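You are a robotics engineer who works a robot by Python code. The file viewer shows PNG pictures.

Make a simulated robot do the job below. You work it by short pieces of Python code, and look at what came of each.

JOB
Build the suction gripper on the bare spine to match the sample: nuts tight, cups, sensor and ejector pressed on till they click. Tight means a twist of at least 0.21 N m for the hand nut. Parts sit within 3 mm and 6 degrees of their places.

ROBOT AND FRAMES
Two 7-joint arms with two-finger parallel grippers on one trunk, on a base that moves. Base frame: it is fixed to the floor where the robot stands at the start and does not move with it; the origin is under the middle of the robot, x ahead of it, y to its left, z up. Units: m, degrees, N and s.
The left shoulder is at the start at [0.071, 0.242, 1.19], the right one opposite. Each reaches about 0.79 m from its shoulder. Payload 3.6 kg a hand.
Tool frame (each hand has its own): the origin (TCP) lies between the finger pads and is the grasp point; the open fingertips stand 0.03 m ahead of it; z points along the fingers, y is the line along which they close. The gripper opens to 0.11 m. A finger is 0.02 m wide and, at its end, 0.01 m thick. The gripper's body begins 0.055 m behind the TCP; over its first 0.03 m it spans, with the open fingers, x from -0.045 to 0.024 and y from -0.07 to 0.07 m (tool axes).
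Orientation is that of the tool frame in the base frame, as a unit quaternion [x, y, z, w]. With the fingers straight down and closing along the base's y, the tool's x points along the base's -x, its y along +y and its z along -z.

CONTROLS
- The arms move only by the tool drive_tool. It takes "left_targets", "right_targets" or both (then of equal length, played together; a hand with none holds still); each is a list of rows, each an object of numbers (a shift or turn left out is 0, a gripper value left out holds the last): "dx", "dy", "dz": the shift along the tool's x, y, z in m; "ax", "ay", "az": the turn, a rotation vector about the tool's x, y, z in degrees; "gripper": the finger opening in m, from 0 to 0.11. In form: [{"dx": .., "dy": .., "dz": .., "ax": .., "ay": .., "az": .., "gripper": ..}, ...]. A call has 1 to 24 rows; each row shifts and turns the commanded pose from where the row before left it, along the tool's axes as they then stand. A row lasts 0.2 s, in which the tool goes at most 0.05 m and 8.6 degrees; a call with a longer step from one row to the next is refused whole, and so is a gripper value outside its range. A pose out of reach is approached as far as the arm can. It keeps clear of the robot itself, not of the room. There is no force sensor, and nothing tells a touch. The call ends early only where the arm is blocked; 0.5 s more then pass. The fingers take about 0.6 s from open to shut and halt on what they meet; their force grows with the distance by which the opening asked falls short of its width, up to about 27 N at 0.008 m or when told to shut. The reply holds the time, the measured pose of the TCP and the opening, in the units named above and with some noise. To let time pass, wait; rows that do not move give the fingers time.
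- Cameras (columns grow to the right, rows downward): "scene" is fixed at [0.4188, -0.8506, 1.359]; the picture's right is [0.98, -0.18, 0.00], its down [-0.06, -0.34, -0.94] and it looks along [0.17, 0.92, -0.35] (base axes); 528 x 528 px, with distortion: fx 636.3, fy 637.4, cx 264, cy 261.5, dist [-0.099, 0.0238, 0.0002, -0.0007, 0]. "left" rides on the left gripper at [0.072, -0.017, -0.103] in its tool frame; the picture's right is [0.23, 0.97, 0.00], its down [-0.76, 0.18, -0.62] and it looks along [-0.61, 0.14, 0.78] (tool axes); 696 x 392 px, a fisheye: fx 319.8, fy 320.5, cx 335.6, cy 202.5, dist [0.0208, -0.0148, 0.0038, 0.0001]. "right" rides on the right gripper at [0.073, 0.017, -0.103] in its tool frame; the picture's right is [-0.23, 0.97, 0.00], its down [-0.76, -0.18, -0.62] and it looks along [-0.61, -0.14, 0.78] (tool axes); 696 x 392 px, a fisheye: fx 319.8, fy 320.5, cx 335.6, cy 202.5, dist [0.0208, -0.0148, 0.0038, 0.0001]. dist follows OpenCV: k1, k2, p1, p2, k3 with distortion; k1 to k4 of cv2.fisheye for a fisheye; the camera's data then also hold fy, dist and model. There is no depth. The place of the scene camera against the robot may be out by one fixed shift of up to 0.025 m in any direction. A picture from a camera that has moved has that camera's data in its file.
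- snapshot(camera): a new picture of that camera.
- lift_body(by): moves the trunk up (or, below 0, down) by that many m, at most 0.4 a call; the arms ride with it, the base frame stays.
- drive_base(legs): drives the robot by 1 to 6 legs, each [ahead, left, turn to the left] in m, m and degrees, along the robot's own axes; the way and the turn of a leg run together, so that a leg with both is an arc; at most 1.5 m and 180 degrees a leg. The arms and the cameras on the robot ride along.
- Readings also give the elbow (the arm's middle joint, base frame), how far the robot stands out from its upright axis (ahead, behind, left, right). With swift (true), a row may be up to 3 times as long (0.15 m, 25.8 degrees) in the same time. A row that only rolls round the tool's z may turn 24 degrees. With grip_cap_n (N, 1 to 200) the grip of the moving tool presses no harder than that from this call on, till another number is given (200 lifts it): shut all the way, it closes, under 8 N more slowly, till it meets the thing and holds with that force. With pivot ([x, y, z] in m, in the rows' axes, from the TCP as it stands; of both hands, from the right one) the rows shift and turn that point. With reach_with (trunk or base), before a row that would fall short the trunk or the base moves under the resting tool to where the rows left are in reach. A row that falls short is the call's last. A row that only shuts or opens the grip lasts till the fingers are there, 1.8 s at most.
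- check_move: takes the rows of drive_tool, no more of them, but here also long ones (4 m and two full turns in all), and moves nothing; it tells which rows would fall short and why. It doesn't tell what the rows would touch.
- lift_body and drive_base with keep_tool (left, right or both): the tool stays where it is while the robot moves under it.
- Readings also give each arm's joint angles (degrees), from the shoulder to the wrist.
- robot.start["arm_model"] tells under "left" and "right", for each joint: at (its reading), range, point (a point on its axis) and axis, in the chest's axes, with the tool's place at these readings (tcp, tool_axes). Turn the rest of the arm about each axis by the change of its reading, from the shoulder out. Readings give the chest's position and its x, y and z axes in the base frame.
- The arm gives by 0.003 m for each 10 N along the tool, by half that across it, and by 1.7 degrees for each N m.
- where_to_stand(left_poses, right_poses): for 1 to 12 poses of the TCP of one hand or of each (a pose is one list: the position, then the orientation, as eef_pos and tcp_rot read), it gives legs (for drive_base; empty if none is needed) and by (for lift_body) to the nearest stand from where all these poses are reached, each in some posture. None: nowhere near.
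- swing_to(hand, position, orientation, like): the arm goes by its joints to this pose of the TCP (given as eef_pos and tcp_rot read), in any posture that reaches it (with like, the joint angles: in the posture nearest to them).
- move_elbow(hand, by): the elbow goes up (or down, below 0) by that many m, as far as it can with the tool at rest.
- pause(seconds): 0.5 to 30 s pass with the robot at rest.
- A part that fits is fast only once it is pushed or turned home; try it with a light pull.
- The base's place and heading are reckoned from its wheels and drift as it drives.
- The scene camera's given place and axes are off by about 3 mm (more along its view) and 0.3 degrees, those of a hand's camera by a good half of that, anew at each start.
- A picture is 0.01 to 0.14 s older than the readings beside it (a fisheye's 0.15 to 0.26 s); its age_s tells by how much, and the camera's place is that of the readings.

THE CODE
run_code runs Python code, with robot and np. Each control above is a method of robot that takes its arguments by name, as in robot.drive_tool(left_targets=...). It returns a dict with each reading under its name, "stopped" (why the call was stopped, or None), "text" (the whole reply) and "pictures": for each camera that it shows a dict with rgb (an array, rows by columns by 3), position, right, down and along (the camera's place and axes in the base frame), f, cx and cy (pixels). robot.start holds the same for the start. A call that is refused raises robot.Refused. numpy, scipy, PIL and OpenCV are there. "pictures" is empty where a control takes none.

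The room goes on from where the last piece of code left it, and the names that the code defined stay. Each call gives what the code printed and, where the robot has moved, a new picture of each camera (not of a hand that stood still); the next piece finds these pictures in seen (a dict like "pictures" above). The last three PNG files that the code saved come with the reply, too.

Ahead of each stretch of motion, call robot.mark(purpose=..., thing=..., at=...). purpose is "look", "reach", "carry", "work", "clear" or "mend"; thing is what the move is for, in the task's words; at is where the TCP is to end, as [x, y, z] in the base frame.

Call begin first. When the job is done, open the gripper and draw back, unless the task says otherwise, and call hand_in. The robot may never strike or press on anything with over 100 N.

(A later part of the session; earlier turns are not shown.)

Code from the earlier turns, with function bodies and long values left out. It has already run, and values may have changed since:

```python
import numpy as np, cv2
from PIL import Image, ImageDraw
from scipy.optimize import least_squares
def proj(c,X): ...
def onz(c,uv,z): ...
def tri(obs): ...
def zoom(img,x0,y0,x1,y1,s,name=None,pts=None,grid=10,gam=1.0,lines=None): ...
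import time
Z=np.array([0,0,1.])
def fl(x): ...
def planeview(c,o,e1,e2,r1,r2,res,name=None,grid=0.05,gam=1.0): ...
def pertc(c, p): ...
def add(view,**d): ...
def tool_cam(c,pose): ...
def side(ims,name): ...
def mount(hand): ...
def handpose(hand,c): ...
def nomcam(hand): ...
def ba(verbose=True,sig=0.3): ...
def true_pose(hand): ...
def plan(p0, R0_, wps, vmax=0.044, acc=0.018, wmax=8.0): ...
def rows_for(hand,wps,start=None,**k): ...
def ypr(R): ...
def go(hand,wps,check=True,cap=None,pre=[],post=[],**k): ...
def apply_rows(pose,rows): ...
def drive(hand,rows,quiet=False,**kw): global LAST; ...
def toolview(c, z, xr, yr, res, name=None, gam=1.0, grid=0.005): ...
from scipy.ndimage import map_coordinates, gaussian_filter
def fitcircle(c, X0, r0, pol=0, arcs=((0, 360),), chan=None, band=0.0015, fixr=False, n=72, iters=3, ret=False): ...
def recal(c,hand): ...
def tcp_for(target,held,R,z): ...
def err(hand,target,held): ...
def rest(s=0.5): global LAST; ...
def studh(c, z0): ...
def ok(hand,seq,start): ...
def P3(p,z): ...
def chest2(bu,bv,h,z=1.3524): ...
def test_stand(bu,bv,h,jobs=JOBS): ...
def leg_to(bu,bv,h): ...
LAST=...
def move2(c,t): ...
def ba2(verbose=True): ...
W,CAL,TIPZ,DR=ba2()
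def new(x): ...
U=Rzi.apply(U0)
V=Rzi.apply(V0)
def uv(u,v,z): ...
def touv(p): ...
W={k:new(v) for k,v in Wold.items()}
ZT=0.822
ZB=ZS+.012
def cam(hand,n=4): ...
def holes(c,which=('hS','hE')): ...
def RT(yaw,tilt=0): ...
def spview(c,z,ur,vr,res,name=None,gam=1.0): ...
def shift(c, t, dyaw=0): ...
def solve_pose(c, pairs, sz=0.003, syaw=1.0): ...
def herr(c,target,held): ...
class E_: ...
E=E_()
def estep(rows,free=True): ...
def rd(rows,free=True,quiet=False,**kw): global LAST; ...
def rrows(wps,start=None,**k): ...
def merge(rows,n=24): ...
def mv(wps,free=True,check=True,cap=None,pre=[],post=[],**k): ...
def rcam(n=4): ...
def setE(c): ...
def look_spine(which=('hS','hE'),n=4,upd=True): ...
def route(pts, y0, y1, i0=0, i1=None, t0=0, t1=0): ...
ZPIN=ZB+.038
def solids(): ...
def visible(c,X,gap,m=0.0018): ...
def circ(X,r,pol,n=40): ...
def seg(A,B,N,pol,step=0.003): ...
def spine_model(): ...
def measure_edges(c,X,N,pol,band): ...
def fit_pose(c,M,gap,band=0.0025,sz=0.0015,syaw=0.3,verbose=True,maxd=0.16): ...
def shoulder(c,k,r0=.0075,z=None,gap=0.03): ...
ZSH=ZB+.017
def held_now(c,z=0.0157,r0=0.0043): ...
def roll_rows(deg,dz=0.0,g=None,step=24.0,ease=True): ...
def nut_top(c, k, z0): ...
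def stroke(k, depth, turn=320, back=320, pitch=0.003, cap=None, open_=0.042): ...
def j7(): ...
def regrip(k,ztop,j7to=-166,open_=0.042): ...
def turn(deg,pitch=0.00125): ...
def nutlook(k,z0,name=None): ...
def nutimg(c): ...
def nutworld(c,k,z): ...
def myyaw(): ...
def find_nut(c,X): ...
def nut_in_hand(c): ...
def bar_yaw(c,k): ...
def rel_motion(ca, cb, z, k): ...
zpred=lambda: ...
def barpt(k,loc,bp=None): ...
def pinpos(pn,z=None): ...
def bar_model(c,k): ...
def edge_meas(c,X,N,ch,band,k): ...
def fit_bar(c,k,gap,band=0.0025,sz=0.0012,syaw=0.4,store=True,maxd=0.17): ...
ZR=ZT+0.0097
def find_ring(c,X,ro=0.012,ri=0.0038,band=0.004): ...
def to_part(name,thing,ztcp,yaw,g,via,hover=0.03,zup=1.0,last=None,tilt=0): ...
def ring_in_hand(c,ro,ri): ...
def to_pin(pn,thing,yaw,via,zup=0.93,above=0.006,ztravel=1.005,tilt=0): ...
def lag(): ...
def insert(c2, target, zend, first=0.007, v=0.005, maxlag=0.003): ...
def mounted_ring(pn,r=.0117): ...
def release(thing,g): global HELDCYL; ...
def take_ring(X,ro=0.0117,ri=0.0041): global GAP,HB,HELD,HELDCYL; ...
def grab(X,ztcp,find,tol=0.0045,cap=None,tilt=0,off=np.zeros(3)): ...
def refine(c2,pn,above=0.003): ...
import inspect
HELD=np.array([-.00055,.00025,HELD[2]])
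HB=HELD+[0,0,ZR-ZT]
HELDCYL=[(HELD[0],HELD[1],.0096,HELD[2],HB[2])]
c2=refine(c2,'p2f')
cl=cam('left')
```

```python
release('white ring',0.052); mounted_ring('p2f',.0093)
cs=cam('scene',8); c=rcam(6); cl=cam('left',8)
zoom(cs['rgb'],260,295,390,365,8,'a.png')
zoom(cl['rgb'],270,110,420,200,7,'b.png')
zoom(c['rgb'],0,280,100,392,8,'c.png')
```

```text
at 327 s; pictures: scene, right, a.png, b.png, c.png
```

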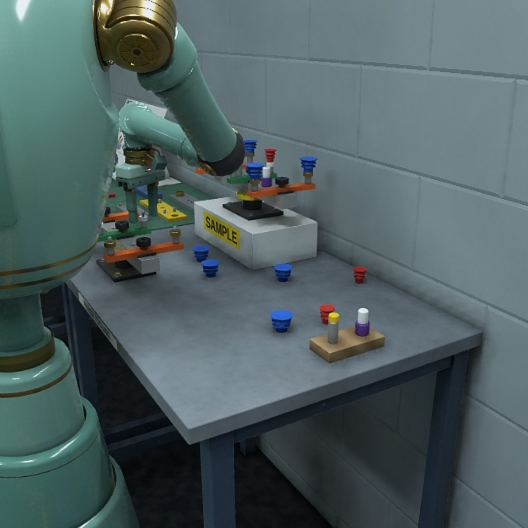

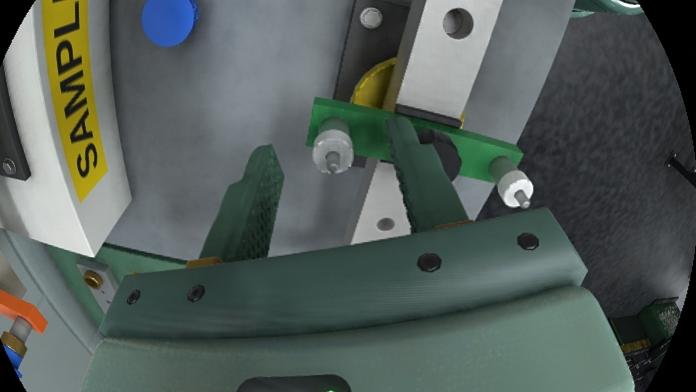

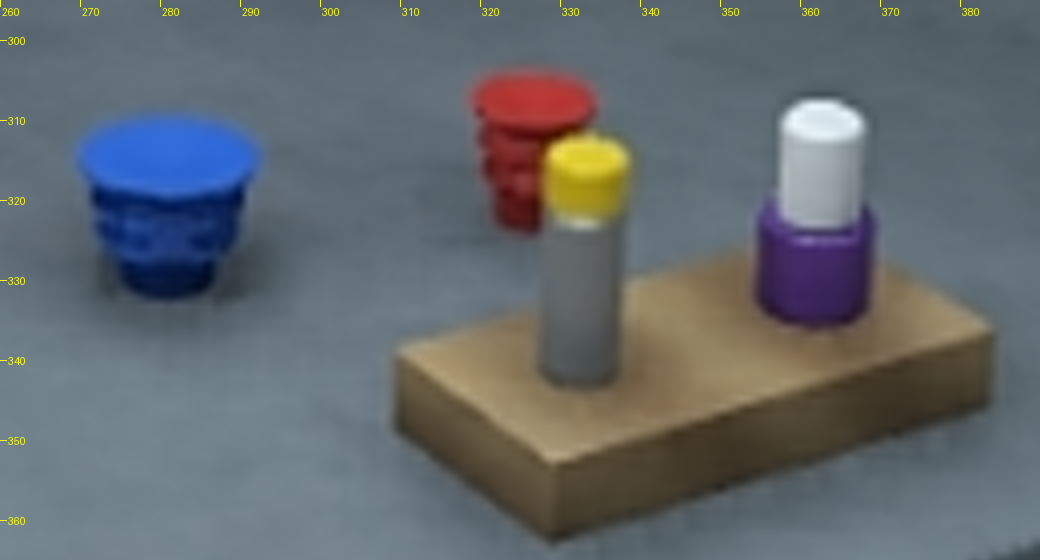

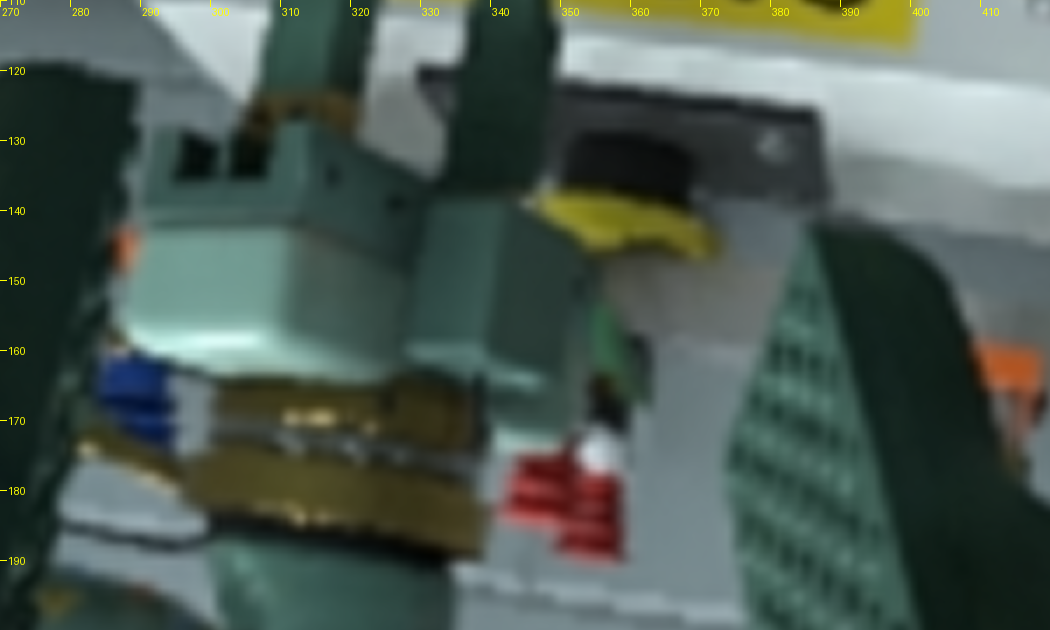

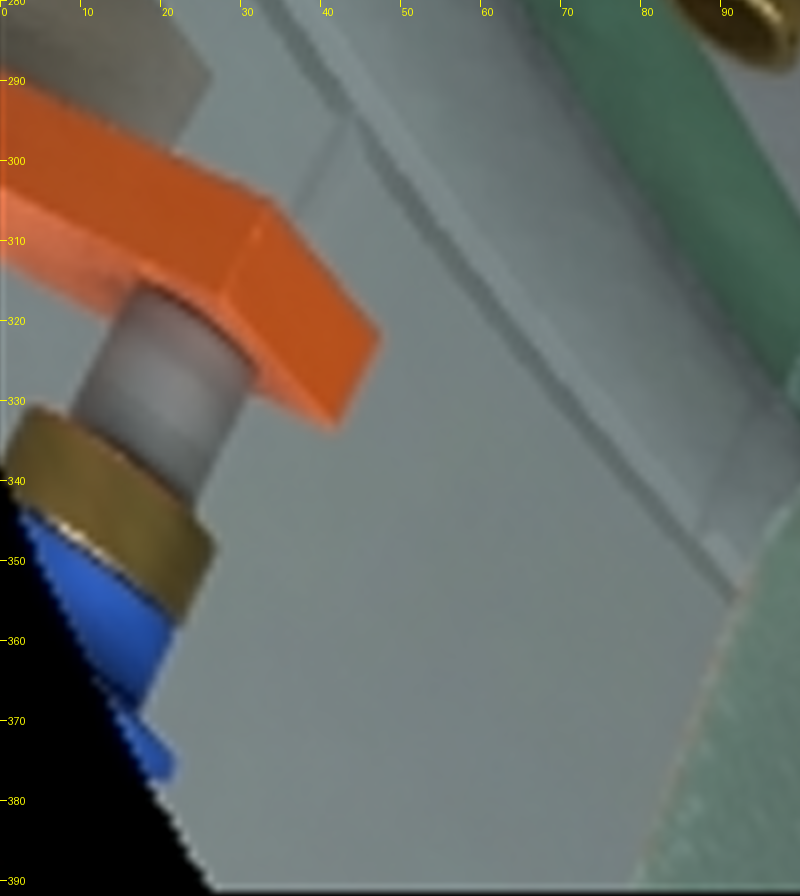

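```python
for k,v in W.items():
    try: print(k,np.round(touv(v),4))
    except Exception as e: print(k,v)
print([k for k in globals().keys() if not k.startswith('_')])
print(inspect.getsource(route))
```

```text
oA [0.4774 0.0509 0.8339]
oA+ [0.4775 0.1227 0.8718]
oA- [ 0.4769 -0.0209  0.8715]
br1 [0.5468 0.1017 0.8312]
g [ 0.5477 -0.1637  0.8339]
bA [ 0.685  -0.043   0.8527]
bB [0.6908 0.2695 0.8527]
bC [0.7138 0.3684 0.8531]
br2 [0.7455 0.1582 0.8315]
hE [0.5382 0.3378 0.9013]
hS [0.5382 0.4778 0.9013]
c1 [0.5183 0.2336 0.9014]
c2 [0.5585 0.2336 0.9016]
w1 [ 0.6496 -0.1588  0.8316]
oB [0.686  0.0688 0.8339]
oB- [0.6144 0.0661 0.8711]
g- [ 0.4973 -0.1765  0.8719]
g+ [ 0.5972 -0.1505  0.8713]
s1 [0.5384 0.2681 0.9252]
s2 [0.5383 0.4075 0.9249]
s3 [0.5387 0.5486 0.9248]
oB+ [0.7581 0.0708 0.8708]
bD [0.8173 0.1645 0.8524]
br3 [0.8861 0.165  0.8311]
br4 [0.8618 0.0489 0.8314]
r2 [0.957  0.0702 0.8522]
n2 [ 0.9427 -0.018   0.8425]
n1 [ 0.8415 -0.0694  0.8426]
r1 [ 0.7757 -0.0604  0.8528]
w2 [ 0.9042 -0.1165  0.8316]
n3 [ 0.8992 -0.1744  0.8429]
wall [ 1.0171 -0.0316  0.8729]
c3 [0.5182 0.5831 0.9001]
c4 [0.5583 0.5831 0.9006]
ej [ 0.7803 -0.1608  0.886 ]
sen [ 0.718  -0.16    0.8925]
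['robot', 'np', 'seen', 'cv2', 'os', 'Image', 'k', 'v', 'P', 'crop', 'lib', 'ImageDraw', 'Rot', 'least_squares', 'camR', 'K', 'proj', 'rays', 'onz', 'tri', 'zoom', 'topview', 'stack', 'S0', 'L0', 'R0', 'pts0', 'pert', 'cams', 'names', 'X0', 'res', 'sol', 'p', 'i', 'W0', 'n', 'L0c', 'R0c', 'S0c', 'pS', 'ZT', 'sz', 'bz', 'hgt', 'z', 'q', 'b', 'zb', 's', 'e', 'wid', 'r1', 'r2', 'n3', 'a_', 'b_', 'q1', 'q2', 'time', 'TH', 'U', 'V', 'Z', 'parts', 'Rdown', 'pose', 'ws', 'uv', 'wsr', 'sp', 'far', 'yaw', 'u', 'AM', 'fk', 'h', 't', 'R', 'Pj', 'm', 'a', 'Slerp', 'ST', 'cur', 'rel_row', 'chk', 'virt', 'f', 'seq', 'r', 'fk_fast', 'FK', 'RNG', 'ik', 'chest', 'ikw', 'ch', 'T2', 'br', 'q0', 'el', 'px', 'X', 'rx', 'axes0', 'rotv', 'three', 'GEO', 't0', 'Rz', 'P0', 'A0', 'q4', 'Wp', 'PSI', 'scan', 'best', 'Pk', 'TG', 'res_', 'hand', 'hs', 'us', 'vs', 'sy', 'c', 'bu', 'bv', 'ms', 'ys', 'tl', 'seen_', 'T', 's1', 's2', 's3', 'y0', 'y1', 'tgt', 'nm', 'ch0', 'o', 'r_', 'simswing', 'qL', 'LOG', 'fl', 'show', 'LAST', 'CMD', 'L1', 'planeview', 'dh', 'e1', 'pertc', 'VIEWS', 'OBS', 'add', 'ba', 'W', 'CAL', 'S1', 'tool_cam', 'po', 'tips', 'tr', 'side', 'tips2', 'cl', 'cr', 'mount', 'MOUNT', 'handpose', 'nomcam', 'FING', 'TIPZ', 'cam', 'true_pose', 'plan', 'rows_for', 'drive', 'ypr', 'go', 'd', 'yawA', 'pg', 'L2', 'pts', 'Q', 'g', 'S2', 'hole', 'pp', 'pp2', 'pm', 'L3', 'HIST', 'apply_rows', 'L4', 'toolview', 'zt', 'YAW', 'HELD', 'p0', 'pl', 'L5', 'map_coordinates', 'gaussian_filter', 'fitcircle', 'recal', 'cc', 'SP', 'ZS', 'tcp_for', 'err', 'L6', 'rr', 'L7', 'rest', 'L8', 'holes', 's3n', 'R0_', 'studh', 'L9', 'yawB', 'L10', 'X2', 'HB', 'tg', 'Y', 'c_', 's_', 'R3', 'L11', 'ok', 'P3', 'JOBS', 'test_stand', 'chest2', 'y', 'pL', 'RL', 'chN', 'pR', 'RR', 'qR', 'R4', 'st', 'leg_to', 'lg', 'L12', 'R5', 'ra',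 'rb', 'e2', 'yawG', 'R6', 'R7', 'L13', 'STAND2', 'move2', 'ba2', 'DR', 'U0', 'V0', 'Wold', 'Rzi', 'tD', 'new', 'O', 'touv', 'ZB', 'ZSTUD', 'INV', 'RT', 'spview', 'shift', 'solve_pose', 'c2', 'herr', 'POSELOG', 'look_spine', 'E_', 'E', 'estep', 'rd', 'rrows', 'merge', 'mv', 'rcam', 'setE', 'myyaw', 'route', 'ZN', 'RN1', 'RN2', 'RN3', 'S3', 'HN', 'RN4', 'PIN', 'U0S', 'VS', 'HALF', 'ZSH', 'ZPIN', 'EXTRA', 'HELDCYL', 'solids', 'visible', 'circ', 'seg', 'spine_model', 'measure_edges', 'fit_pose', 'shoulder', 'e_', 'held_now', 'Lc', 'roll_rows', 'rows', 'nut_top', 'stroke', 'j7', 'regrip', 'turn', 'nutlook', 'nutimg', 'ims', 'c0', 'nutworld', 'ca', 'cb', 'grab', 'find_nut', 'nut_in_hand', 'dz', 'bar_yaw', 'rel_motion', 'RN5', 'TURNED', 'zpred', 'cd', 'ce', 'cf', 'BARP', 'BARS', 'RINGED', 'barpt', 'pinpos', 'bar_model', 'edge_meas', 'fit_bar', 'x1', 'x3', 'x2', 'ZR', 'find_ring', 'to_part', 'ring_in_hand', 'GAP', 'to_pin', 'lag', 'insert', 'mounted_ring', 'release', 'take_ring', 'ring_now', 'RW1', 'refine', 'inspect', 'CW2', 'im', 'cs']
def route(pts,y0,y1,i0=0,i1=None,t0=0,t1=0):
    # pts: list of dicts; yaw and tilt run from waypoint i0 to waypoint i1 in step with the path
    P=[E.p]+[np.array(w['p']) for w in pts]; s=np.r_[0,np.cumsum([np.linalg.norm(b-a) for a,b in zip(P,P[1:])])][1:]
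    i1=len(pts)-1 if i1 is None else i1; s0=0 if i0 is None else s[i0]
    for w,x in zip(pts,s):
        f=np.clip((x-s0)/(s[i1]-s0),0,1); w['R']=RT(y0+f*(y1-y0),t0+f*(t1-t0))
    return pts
at 327 s; pictures: none, as the robot has not moved
```

```python
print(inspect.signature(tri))
for nm,px in dict(redn=(233,154),blue_n3=(202,146),blue_n1=(255,165),blue_f1=(308,159),blue_f3=(250,142),redf=(270,151)).items():
    print(nm,touv(onz(cs,np.array([px],float),1.0615)[0]))
for nm,px in dict(a=(195,202),b=(251,234),c=(317,222)).items():
    for z in (.892,.902): print(nm,z,touv(onz(cs,np.array([px],float),z)[0]))
print('bottom',touv(onz(cs,np.array([(251,269)],float),ZT)[0]), touv(onz(c,np.array([(131,201)],float),ZT)[0]))
for z in (.882,.892,.902): print(touv(onz(c,np.array([(96,257)],float),z)[0]))
```

```text
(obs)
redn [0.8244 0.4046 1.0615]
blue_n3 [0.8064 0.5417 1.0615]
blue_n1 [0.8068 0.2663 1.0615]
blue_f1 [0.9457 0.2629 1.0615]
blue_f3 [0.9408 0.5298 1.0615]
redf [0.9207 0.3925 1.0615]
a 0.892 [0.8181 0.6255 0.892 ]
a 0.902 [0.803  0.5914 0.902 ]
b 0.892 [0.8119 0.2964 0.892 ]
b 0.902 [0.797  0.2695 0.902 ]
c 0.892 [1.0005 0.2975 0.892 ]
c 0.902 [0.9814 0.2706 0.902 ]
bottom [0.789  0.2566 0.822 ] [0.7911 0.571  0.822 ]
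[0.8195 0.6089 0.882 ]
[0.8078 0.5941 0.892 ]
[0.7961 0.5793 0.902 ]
at 327 s; pictures: none, as the robot has not moved
```

```python
ZC=0.8527; ZG=ZT+0.006+TIPZ
c=to_part('bC','blue cup',ZG,80,0.056,[],hover=0.04,zup=1.0,last=-0.012*U+0.005*V)
import dis
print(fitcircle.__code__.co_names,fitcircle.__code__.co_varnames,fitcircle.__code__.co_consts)
```

```text
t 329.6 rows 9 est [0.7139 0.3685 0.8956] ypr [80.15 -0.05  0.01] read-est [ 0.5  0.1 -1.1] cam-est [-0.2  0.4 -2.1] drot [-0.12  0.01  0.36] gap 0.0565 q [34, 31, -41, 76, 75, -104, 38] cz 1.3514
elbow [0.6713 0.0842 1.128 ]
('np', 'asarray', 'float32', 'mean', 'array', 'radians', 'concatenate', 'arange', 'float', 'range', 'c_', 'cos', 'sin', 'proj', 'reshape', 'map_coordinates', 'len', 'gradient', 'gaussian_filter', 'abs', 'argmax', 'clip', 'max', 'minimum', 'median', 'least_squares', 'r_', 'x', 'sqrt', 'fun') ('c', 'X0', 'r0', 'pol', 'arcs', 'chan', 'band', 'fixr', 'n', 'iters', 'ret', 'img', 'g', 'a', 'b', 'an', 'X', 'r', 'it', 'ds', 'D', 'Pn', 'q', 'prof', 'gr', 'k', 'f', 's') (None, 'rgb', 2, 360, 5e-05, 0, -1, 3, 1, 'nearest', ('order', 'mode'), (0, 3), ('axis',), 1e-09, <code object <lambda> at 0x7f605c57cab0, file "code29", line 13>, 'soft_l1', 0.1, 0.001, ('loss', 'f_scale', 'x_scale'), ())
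at 330 s; pictures: scene, right
```

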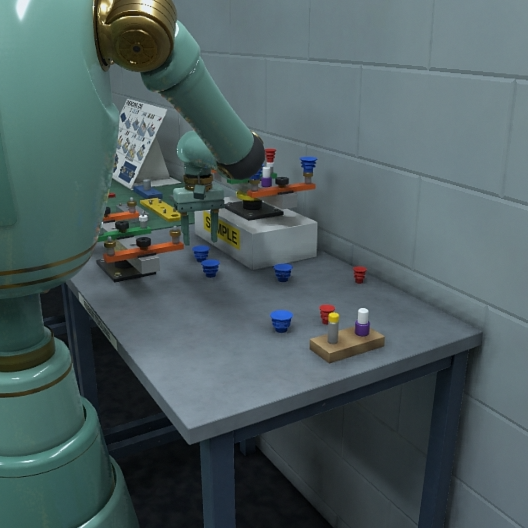

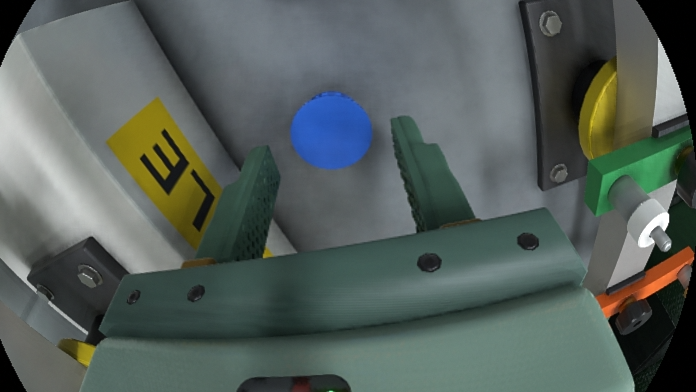

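```python
def find_cup(c,X,r=0.02,chan=(-1,0,1),band=0.005):
    p,R=c['hand']; a0=np.degrees(np.arctan2(*R.apply([1,0,0])[[1,0]]))
    a,r1,e1=fitcircle(c,X,r,-1,chan=chan,band=band,arcs=((a0+45,a0+315),))
    a,r1,e1=fitcircle(c,a,r1,-1,chan=chan,band=0.0015,arcs=((a0+45,a0+315),))
    print('  rim',touv(a),round(r1*1e3,2),round(e1,2)); return a,e1
X,e=find_cup(c,P3(W['bC'],ZC))
CB1=c
zoom(c['rgb'],280,80,385,180,8,'a.png')
```

```text
rim [0.7143 0.3678 0.8527] 20.96 0.05
at 330 s; pictures: a.png
```

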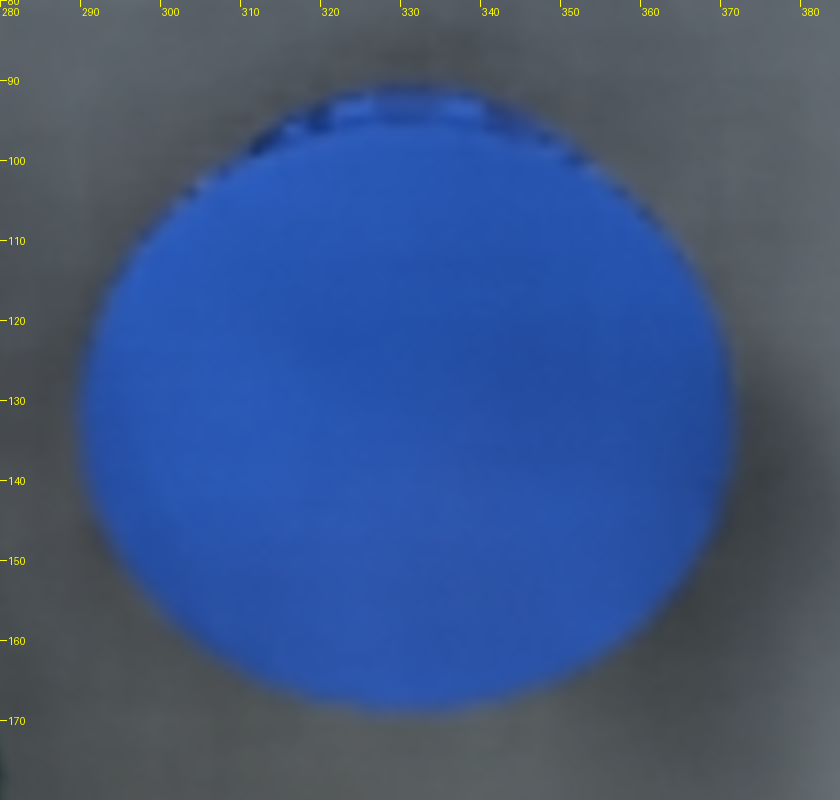

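```python
def cup_in_hand(c,z,r,chan=(-1,0,1)):
    t=tool_cam(c,c['hand'])
    a,r1,e1=fitcircle(t,[0,0,z],r,-1,chan=chan,band=0.003,arcs=((120,240),(40,65),(-65,-40)))
    a,r1,e1=fitcircle(t,a,r1,-1,chan=chan,band=0.001,arcs=((120,240),(40,65),(-65,-40)))
    print('rim in hand',np.round(a*1e3,2),round(r1*1e3,2),round(e1,2)); return a,r1
KEEP={}
def fc(c,X):
    KEEP['open']=c; return find_cup(c,X,.021,band=.003)
c=grab(X,ZG,fc)
CB2=c; GAP=LAST['right_finger_gap']
cup_in_hand(KEEP['open'],E.p[2]-ZC,.021)
cup_in_hand(c,E.p[2]-ZC,.021)
side([zoom(KEEP['open']['rgb'],260,110,400,250,5),zoom(c['rgb'],260,110,400,250,5)],'a.png')
```

```text
t 331.2 rows 5 est [0.7141 0.368  0.8559] ypr [80.24 -0.02 -0.  ] read-est [-1.1  0.5 -0.3] cam-est [-0.2  0.8 -1.1] drot [-0.08 -0.03  0.31] gap 0.0565 q [33, 28, -42, 68, 70, -96, 31] cz 1.3514
  rim [0.7143 0.3675 0.8527] 20.81 0.05
moved by [ 0.1 -0.3  0. ] fit 0.05
t 331.8 rows 1 est [0.7141 0.368  0.8559] ypr [80.24 -0.02 -0.  ] read-est [-0.6  0.8 -0.1] cam-est [ 0.3  1.1 -0.9] drot [-0.06 -0.04  0.23] gap 0.0391 q [33, 28, -42, 68, 70, -96, 31] cz 1.3514
rim in hand [ 0.52 -0.25  3.22] 20.86 0.06
rim in hand [-0.75  0.08  3.22] 21.14 0.05
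at 332 s; pictures: scene, right, a.png
```

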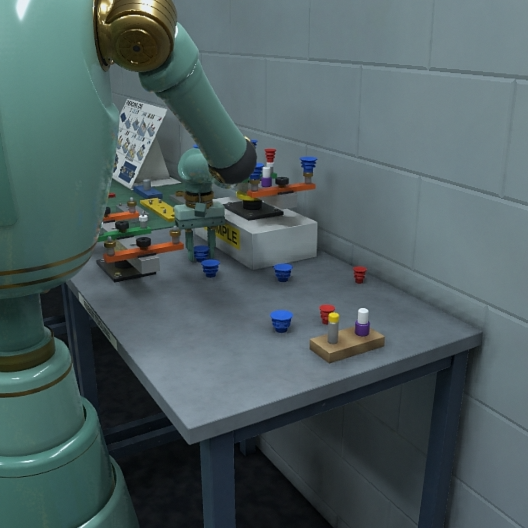

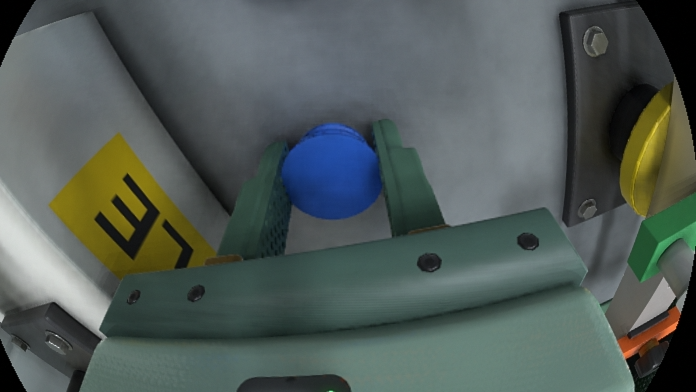

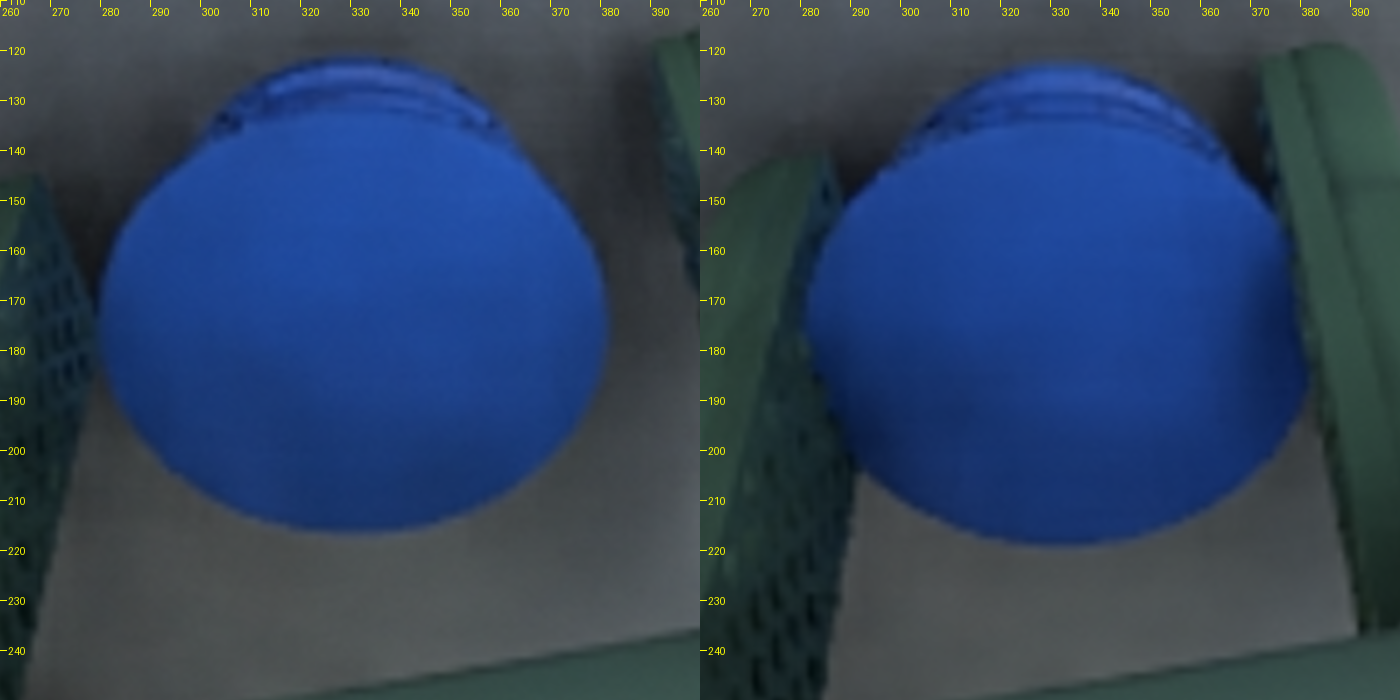

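```python
def edgepts(t,C,ax,r,angs,chan,band=0.0012,pol=-1):
    # measured edge points (pixels) near a circle with centre C, axis ax, radius r; camera t
    ax=ax/np.linalg.norm(ax); e1=np.array([1.,0,0])-ax*ax[0]; e1/=np.linalg.norm(e1); e2=np.cross(ax,e1)
    img=t['rgb'].astype(np.float32)@np.array(chan,np.float32); ds=np.arange(-band,band+1e-9,5e-5); out=[]
    for a in np.radians(angs):
        D=np.cos(a)*e1+np.sin(a)*e2; q=proj(t,C+np.outer(r+ds,D))
        pr=map_coordinates(img,[q[:,1],q[:,0]],order=3,mode='nearest'); g=pol*np.gradient(gaussian_filter(pr,3)); k=int(np.argmax(g))
        if 0<k<len(ds)-1: out.append((q[k],g[k]))
    return np.array([o[0] for o in out]),np.array([o[1] for o in out])
def circ_res(t,px,C,ax,r):
    o=np.array(t['position']); d=np.array([onz(t,np.array([p]),0.05)[0]-o for p in px]); s=((C-o)@ax)/(d@ax)
    return np.linalg.norm(o+d*s[:,None]-C,axis=1)-r
def fit_cup(c,G,x0,chan,free=(0,1,2,3,4),rimang=None,verbose=True,st=0.05):
    # G: (r_rim, r_bellows, depth of bellows, height); x: centre of the rim (tool), lean of the axis to x and y
    t=tool_cam(c,c['hand']); x=np.array(x0,float)
    rimang=np.r_[np.arange(112,249,3),np.arange(46,68,2),np.arange(-56,-34,2)] if rimang is None else rimang
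    for band in (0.002,0.001):
        ax=np.array([x[3],x[4],1.]); ax/=np.linalg.norm(ax)
        p1,g1=edgepts(t,x[:3],ax,G[0],rimang,chan,band); p2,g2=edgepts(t,x[:3]+ax*G[2],ax,G[1],np.arange(-25,52,2),chan,band)
        def f(y):
            z=x.copy(); z[list(free)]=y; ax=np.array([z[3],z[4],1.]); ax/=np.linalg.norm(ax)
            return np.r_[circ_res(t,p1,z[:3],ax,G[0])*1e3,circ_res(t,p2,z[:3]+ax*G[2],ax,G[1])*1e3,z[3:]/st*0.1]
        s=least_squares(f,x[list(free)],loss='soft_l1',f_scale=0.08,x_scale=np.array([1e-3,1e-3,1e-3,.03,.03])[list(free)]); x[list(free)]=s.x
    ax=np.array([x[3],x[4],1.]); ax/=np.linalg.norm(ax); hb=x[:3]+ax*G[3]
    if verbose: print('cup rim',np.round(x[:3]*1e3,2),'lean',np.round(np.degrees(x[3:]),2),'bottom',np.round(hb*1e3,2),'rms',round(np.sqrt(np.mean(s.fun**2)),3),'bell',round(np.mean(s.fun[len(p1):-2]),2))
    return x,hb
BL=(-1,0,1)
for c_,zz in ((CB1,.8956-ZC),(KEEP['open'],.8559-ZC)):
    t=tool_cam(c_,c_['hand']); a,r1,e1=fitcircle(t,[0,0,zz],.0208,-1,chan=BL,band=.002,arcs=((50,320),))
    print(a*1e3,r1*1e3,e1)
    for h2 in (.016,.018,.02):
        p2,g=edgepts(t,a+[0,0,h2],Z,.016,np.arange(-10,35,2),BL,.004); rr=circ_res(t,p2,a+[0,0,h2],Z,0); print(h2,np.round(rr.mean()*1e3,2),np.round(rr.std()*1e3,2))
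```

```text
[ 0.5301778  -0.58865278 42.9       ] 20.963752219300982 0.04742605421753148
0.016 17.75 0.1
0.018 17.1 0.08
0.02 16.44 0.07
[ 0.49336661 -0.24145131  3.2       ] 20.8043664798315 0.05094181944987641
0.016 17.72 0.12
0.018 16.86 0.1
0.02 16.0 0.09
at 332 s; pictures: none, as the robot has not moved
```

```python
GB=(.0208,.0173,.017,.031)
xo,hb=fit_cup(KEEP['open'],GB,[.0005,-.0002,.0032,0,0],BL)
xh,hb=fit_cup(CB2,GB,[-.0005,0,.0032,0,0],BL)
xh,hb=fit_cup(rcam(6),GB,[-.0005,0,.0032,0,0],BL)
```

```text
cup rim [ 0.54 -0.15  3.52] lean [-1.35 -0.71] bottom [-0.19 -0.53 34.51] rms 0.147 bell -0.01
cup rim [0.51 0.44 1.8 ] lean [-1.21 -0.55] bottom [-0.14  0.14 32.79] rms 0.154 bell 0.01
cup rim [0.52 0.43 1.78] lean [-1.21 -0.51] bottom [-0.14  0.15 32.77] rms 0.148 bell 0.01
at 332 s; pictures: none, as the robot has not moved
```

```python
for c_,x in ((KEEP['open'],np.array([.00049,-.00024,.0032,0,0])),(CB2,np.array([.00049,.0003,.0016,0,0]))):
    t=tool_cam(c_,c_['hand']); an=np.arange(-180,180,10)
    out=[]
    for a in an:
        p,g=edgepts(t,x[:3],Z,.0208,[a],BL,.001)
        out.append((a,round(circ_res(t,p,x[:3],Z,.0208)[0]*1e3,2),int(g[0]*10)) if len(p) else (a,None))
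    print(out); out=[]
    for a in np.arange(-50,80,5):
        p,g=edgepts(t,x[:3]+[0,0,.017],Z,.0173,[a],BL,.0015)
        out.append((a,round(circ_res(t,p,x[:3]+[0,0,.017],Z,.0173)[0]*1e3,2),int(g[0]*10)) if len(p) else (a,None))
    print(out)
```

```text
[(np.int64(-180), np.float64(0.1), 20), (np.int64(-170), np.float64(-0.05), 19), (np.int64(-160), np.float64(-0.1), 20), (np.int64(-150), np.float64(0.05), 20), (np.int64(-140), np.float64(0.2), 22), (np.int64(-130), np.float64(0.15), 20), (np.int64(-120), np.float64(-0.05), 22), (np.int64(-110), np.float64(-0.1), 21), (np.int64(-100), np.float64(-0.1), 23), (np.int64(-90), np.float64(0.05), 28), (np.int64(-80), np.float64(-0.1), 17), (np.int64(-70), np.float64(-0.15), 19), (np.int64(-60), np.float64(-0.0), 31), (np.int64(-50), np.float64(0.05), 39), (np.int64(-40), np.float64(0.05), 39), (np.int64(-30), np.float64(0.2), 38), (np.int64(-20), np.float64(0.45), 27), (np.int64(-10), np.float64(0.1), 16), (np.int64(0), np.float64(0.15), 8), (np.int64(10), np.float64(0.45), 10), (np.int64(20), np.float64(-0.2), 4), (np.int64(30), np.float64(-0.1), 6), (np.int64(40), np.float64(-0.0), 13), (np.int64(50), np.float64(0.65), 40), (np.int64(60), np.float64(0.15), 42), (np.int64(70), np.float64(0.05), 43), (np.int64(80), np.float64(-0.0), 42), (np.int64(90), np.float64(-0.1), 36), (np.int64(100), np.float64(-0.0), 34), (np.int64(110), np.float64(-0.05), 31), (np.int64(120), np.float64(-0.05), 30), (np.int64(130), np.float64(-0.0), 27), (np.int64(140), np.float64(-0.05), 26), (np.int64(150), np.float64(-0.0), 24), (np.int64(160), np.float64(-0.0), 20), (np.int64(170), np.float64(-0.0), 18)]
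[(np.int64(-50), np.float64(-0.5), 30), (np.int64(-45), np.float64(-0.7), 28), (np.int64(-40), np.float64(-0.8), 22), (np.int64(-35), np.float64(-0.3), 19), (np.int64(-30), np.float64(-0.2), 16), (np.int64(-25), np.float64(-0.3), 25), (np.int64(-20), np.float64(-0.1), 23), (np.int64(-15), np.float64(-0.2), 26), (np.int64(-10), np.float64(-0.25), 33), (np.int64(-5), np.float64(-0.15), 30), (np.int64(0), np.float64(-0.05), 29), (np.int64(5), np.float64(-0.05), 31), (np.int64(10), np.float64(0.05), 29), (np.int64(15), np.float64(0.05), 28), (np.int64(20), np.float64(0.05), 30), (np.int64(25), np.float64(0.1), 29), (np.int64(30), np.float64(0.15), 31), (np.int64(35), np.float64(0.1), 31), (np.int64(40), np.float64(0.1), 33), (np.int64(45), np.float64(-0.3), 34), (np.int64(50), np.float64(-0.3), 31), (np.int64(55), np.float64(-0.25), 37), (np.int64(60), np.float64(-0.15), 24), (np.int64(65), np.float64(-0.35), 32), (np.int64(70), np.float64(-0.5), 35), (np.int64(75), np.float64(-0.4), 36)]
[(np.int64(-180), np.float64(0.15), 19), (np.int64(-170), np.float64(0.15), 20), (np.int64(-160), np.float64(0.15), 21), (np.int64(-150), np.float64(0.2), 20), (np.int64(-140), np.float64(0.15), 19), (np.int64(-130), np.float64(0.1), 18), (np.int64(-120), np.float64(-0.0), 16), (np.int64(-110), np.float64(-0.15), 12), (np.int64(-100), np.float64(-0.7), 10), (np.int64(-90), np.float64(-0.75), 10), (np.int64(-80), np.float64(-0.65), 15), (np.int64(-70), np.float64(-0.15), 18), (np.int64(-60), np.float64(-0.15), 23), (np.int64(-50), np.float64(-0.1), 24), (np.int64(-40), np.float64(-0.05), 24), (np.int64(-30), np.float64(0.2), 41), (np.int64(-20), np.float64(0.6), 24), (np.int64(-10), np.float64(-0.15), 14), (np.int64(0), np.float64(-0.4), 5), (np.int64(10), np.float64(-0.6), 4), (np.int64(20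), np.float64(-0.3), 5), (np.int64(30), np.float64(-0.15), 6), (np.int64(40), np.float64(-0.1), 13), (np.int64(50), np.float64(0.6), 36), (np.int64(60), np.float64(0.1), 39), (np.int64(70), np.float64(-0.25), 27), (np.int64(80), np.float64(-0.75), 13), (np.int64(90), np.float64(-0.75), 7), (np.int64(100), np.float64(-0.75), 10), (np.int64(110), np.float64(-0.2), 20), (np.int64(120), np.float64(0.05), 22), (np.int64(130), np.float64(0.1), 23), (np.int64(140), np.float64(0.05), 24), (np.int64(150), np.float64(0.15), 22), (np.int64(160), np.float64(0.1), 21), (np.int64(170), np.float64(0.15), 21)]
[(np.int64(-50), np.float64(-0.2), 27), (np.int64(-45), np.float64(-0.7), 24), (np.int64(-40), np.float64(-0.5), 22), (np.int64(-35), np.float64(-0.55), 18), (np.int64(-30), np.float64(-0.2), 13), (np.int64(-25), np.float64(-0.2), 20), (np.int64(-20), np.float64(-0.3), 21), (np.int64(-15), np.float64(-0.2), 23), (np.int64(-10), np.float64(-0.15), 28), (np.int64(-5), np.float64(-0.0), 31), (np.int64(0), np.float64(0.05), 32), (np.int64(5), np.float64(0.05), 37), (np.int64(10), np.float64(-0.0), 37), (np.int64(15), np.float64(-0.0), 36), (np.int64(20), np.float64(0.1), 36), (np.int64(25), np.float64(0.15), 33), (np.int64(30), np.float64(0.05), 31), (np.int64(35), np.float64(-0.3), 31), (np.int64(40), np.float64(-0.2), 34), (np.int64(45), np.float64(-0.2), 33), (np.int64(50), np.float64(-0.25), 31), (np.int64(55), np.float64(-0.35), 32), (np.int64(60), np.float64(-0.2), 29), (np.int64(65), np.float64(-0.35), 35), (np.int64(70), np.float64(-0.35), 29), (np.int64(75), np.float64(-0.45), 36)]
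at 332 s; pictures: none, as the robot has not moved
```

```python
RIMA=np.r_[np.arange(117,244,3),np.arange(58,67,1.5),np.arange(-60,-35,2)]
def fit_cup(c,G,x0,chan,free=(0,1,2,3,4),rimang=RIMA,verbose=True,st=0.05,bang=np.arange(-18,33,2)):
    t=tool_cam(c,c['hand']); x=np.array(x0,float)
    for band in (0.002,0.001):
        ax=np.array([x[3],x[4],1.]); ax/=np.linalg.norm(ax)
        p1,g1=edgepts(t,x[:3],ax,G[0],rimang,chan,band); p2,g2=edgepts(t,x[:3]+ax*G[2],ax,G[1],bang,chan,band)
        def f(y):
            z=x.copy(); z[list(free)]=y; ax=np.array([z[3],z[4],1.]); ax/=np.linalg.norm(ax)
            return np.r_[circ_res(t,p1,z[:3],ax,G[0])*1e3,circ_res(t,p2,z[:3]+ax*G[2],ax,G[1])*1e3,z[3:]/st*0.1]
        s=least_squares(f,x[list(free)],loss='soft_l1',f_scale=0.08,x_scale=np.array([1e-3,1e-3,1e-3,.03,.03])[list(free)]); x[list(free)]=s.x
    ax=np.array([x[3],x[4],1.]); ax/=np.linalg.norm(ax); hb=x[:3]+ax*G[3]
    if verbose: print('cup rim',np.round(x[:3]*1e3,2),'lean',np.round(np.degrees(x[3:]),2),'bottom',np.round(hb*1e3,2),'rms',round(np.sqrt(np.mean(s.fun**2)),3))
    return x,hb
xo,hb=fit_cup(KEEP['open'],GB,[.0005,-.0002,.0032,0,0],BL)
xh,hb=fit_cup(CB2,GB,[.0005,0,.002,0,0],BL)
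print('left tcp',touv(LAST['left_eef_pos']),'cam',touv(cl['position']),'elbow',touv(LAST['left_elbow']))
for yaw in (80,100,120,140):
    p=pinpos('p3n',.941+.033); R=RT(yaw)
    print(yaw,ok('right',[(P3(E.p,1.03),E.R),(P3(p,1.03),R),(p,R)],(E.p,E.R)))
```

```text
cup rim [ 0.51 -0.2   3.37] lean [-0.74 -0.4 ] bottom [ 0.11 -0.42 34.36] rms 0.087
cup rim [0.56 0.45 1.49] lean [-0.41 -0.24] bottom [ 0.34  0.31 32.49] rms 0.091
left tcp [0.2314 0.5184 1.1234] cam [0.1109 0.5456 1.1362] elbow [-0.1723  0.4618  1.2827]
80 ok
100 ok
120 ok
140 ok
at 332 s; pictures: scene
```

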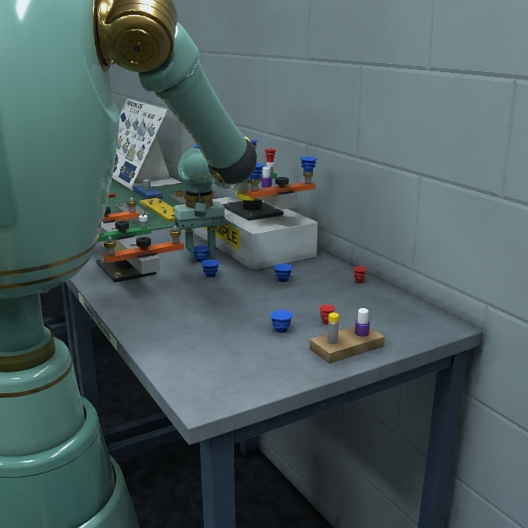

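```python
def set_cup(x,G,lean=(0,0)):
    global HELD,HB,HELDCYL
    HELD=np.array(x[:3]); HB=HELD+np.array([lean[0],lean[1],1.])*G[3]
    HELDCYL=[(HELD[0],HELD[1],G[0]+.0005,HELD[2],HELD[2]+.003),(HELD[0],HELD[1],G[1]+.001,HELD[2],HELD[2]+G[2]+.003),(HELD[0],HELD[1],.0118,HELD[2],HB[2])]
set_cup([.0005,.00035,.0016],GB)
c2=to_pin('p3n','blue cup',140,[],zup=1.0,ztravel=1.015)
xh,hb=fit_cup(c2,GB,[.0005,0,.002,0,0],BL)
cl=cam('left',6); zoom(cl['rgb'],380,20,480,140,7,'a.png')
```

```text
t 335.2 rows 15 est [0.4656 0.548  0.9895] ypr [139.98  -0.06  -0.07] read-est [0.3 0.2 0.1] cam-est [-0.9 -0.6 -0.5] drot [ 0.1  -0.2  -0.04] gap 0.0391 q [57, -7, -57, 53, 77, -114, 6] cz 1.3515
elbow [0.5387 0.2689 1.1888]
fix u,v,z,yaw [ 0.89 -0.15  1.79 -0.04] sd [0.17 0.39 0.71] bar [0.07 0.32 0.14] rms 0.18 {'e-10.43': (6, -0.04), 'e-10.57': (3, 0.12), 'e10.57': (1, -0.04), 'end2': (11, -0.04), 'side': (67, -0.0), 'end-1': (5, -0.02)}
held - target (u,v,z) mm [ 0.48 -0.65  7.44] yaw 139.95
cup rim [0.66 0.38 1.09] lean [-0.    0.05] bottom [ 0.66  0.41 32.09] rms 0.088
at 336 s; pictures: scene, right, a.png
```

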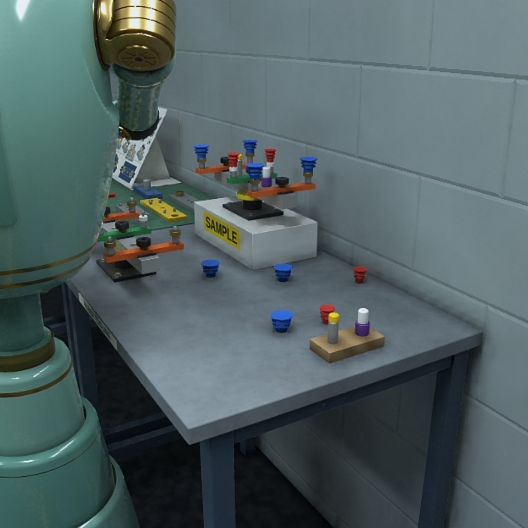

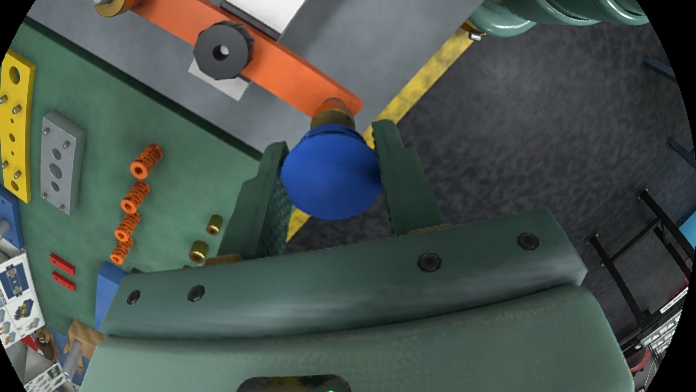

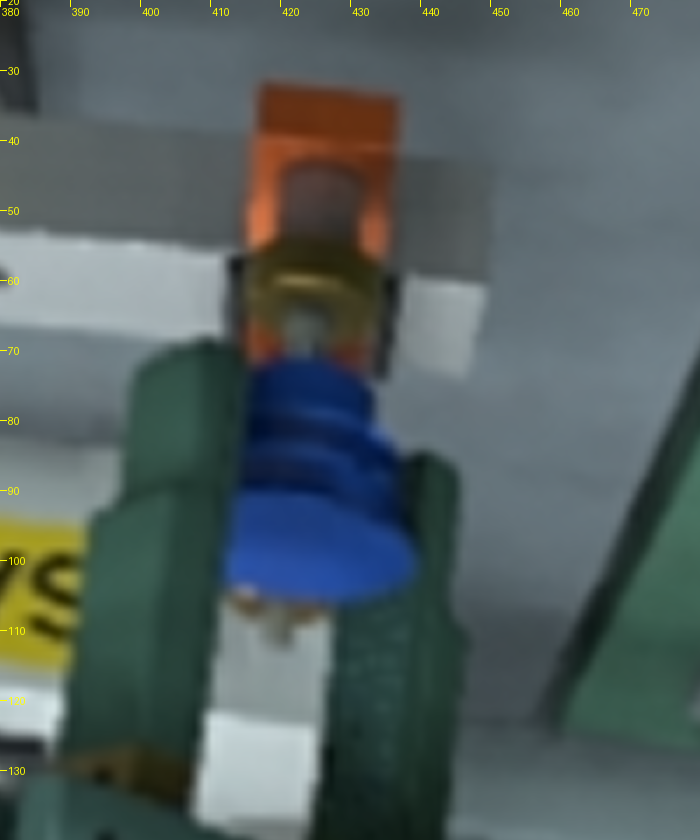

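```python
def cpts(C,r,n=90): 
    a=np.linspace(0,2*np.pi,n); return C+r*np.c_[np.cos(a),np.sin(a),0*a]
def overlay(c,curves,box,s,name,gam=1.0):
    x0,y0,x1,y1=box; im=c['rgb'][y0:y1,x0:x1].astype(np.float32)/255
    im=cv2.resize((im**gam*255).astype(np.uint8),None,fx=s,fy=s,interpolation=cv2.INTER_CUBIC)
    for cu in curves:
        q=(proj(c,cu)-[x0,y0]+0.5)*s-0.5
        for p in q: cv2.circle(im,(int(round(p[0])),int(round(p[1]))),1,(255,255,0),-1)
    if name: Image.fromarray(im).save(name)
    return im
p,R=c2['hand']; Cb=p+R.apply(HB); Ct=p+R.apply(HELD)
cur_=[cpts(pinpos('p3n',ZB),.008,30),cpts(pinpos('p3n',ZSH+.001),.0117,40),cpts(pinpos('p3n',ZSH+.0107),.0117,40),cpts(pinpos('p3n',ZPIN),.0035,16),cpts(Cb,.0111,40),cpts(Ct,.0208,60)]
a=overlay(cl,cur_,(400,30,450,115),11,None,.7)
b=overlay(c2,cur_,(290,85,375,170),11,None,.7)
side([a,b],'a.png')
```

```text
Traceback (most recent call last):
  File "code128", line 15, in <module>
    side([a,b],'a.png')
    ~~~~^^^^^^^^^^^^^^^
  File "code19", line 11, in side
    Wd=sum(i.width for i in ims); H=max(i.height for i in ims); o=Image.new('RGB',(Wd,H)); x=0
  File "code19", line 11, in <genexpr>
    Wd=sum(i.width for i in ims); H=max(i.height for i in ims); o=Image.new('RGB',(Wd,H)); x=0
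           ^^^^^^^
AttributeError: 'numpy.ndarray' object has no attribute 'width'
at 336 s; pictures: none, as the robot has not moved
```

```python
side([Image.fromarray(a),Image.fromarray(b)],'a.png')
```

```text
at 336 s; pictures: a.png
```

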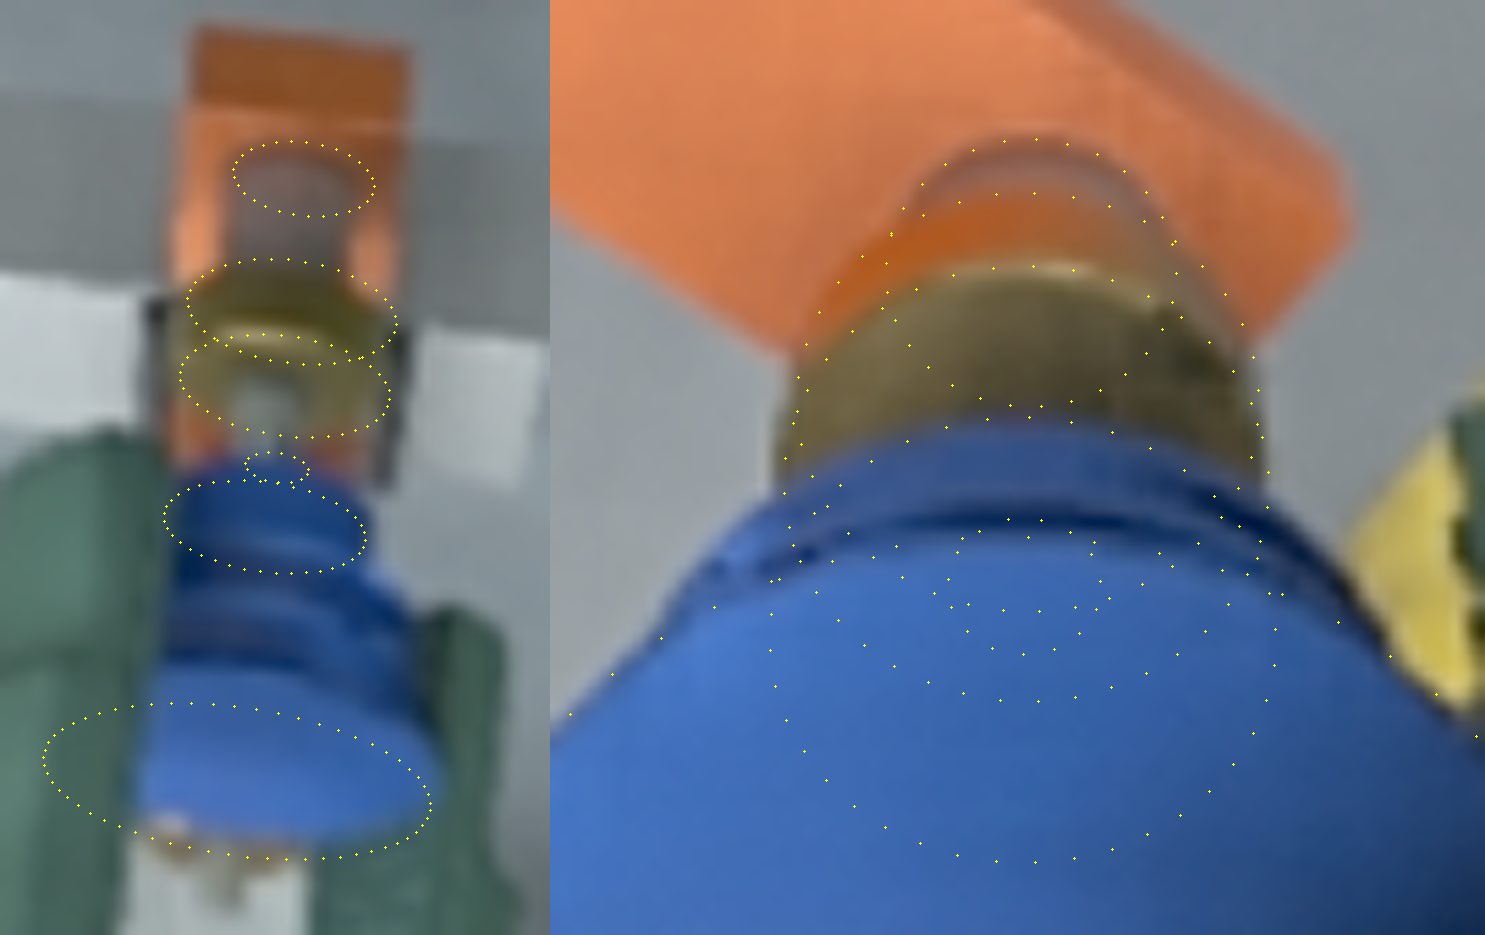

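```python
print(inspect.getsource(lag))
R=RT(140); E.p=pinpos('p3n')-R.apply(HB)+(-0.2*U+0.2*V+5.0*Z)*1e-3
print(touv(E.p))
def zread(n=12):
    return np.mean([robot.snapshot(camera='right')['right_eef_pos'][2] for i in range(n)])
t0_=time.time(); z0=zread(); print(z0,E.p[2],time.time()-t0_)
LAG0=z0-E.p[2]
p=pinpos('p3n')-R.apply(HB)
mv([dict(p=p+[0,0,.003],R=R,r=0.001,v=0.004),dict(p=p-[0,0,.005],R=R,v=0.004)],free=False); rest()
print('lag',(zread()-E.p[2]-LAG0)*1e3)
c=rcam(); xh,hb=fit_cup(c,GB,[.0005,0,.002,0,0],BL)
cl=cam('left',6); zoom(cl['rgb'],380,20,480,140,7,'a.png')
```

```text
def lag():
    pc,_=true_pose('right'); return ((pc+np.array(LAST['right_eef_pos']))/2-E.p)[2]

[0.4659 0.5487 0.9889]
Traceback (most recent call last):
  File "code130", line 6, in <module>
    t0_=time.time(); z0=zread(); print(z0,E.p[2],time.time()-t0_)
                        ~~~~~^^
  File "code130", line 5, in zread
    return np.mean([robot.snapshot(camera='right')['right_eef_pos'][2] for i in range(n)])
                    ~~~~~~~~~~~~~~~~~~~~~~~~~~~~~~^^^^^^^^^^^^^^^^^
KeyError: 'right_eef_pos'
at 336 s; pictures: none, as the robot has not moved
```

```python
t0_=time.time()
Ps=np.array([robot.snapshot(camera='right')['pictures']['right']['position'] for i in range(12)])
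print(Ps.mean(0),Ps.std(0)*1e3,time.time()-t0_)
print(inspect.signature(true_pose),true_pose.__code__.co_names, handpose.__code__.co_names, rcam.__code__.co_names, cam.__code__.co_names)
r=robot.snapshot(camera='right'); print(r.keys(), r['text'][:600])
```

```text
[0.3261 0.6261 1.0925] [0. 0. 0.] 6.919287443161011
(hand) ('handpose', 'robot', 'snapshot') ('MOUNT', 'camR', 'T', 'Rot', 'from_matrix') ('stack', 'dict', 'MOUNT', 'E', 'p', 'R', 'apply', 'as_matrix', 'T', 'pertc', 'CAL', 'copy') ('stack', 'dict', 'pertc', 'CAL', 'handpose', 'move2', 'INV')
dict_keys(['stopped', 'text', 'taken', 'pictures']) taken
at 336 s; pictures: none, as the robot has not moved
```

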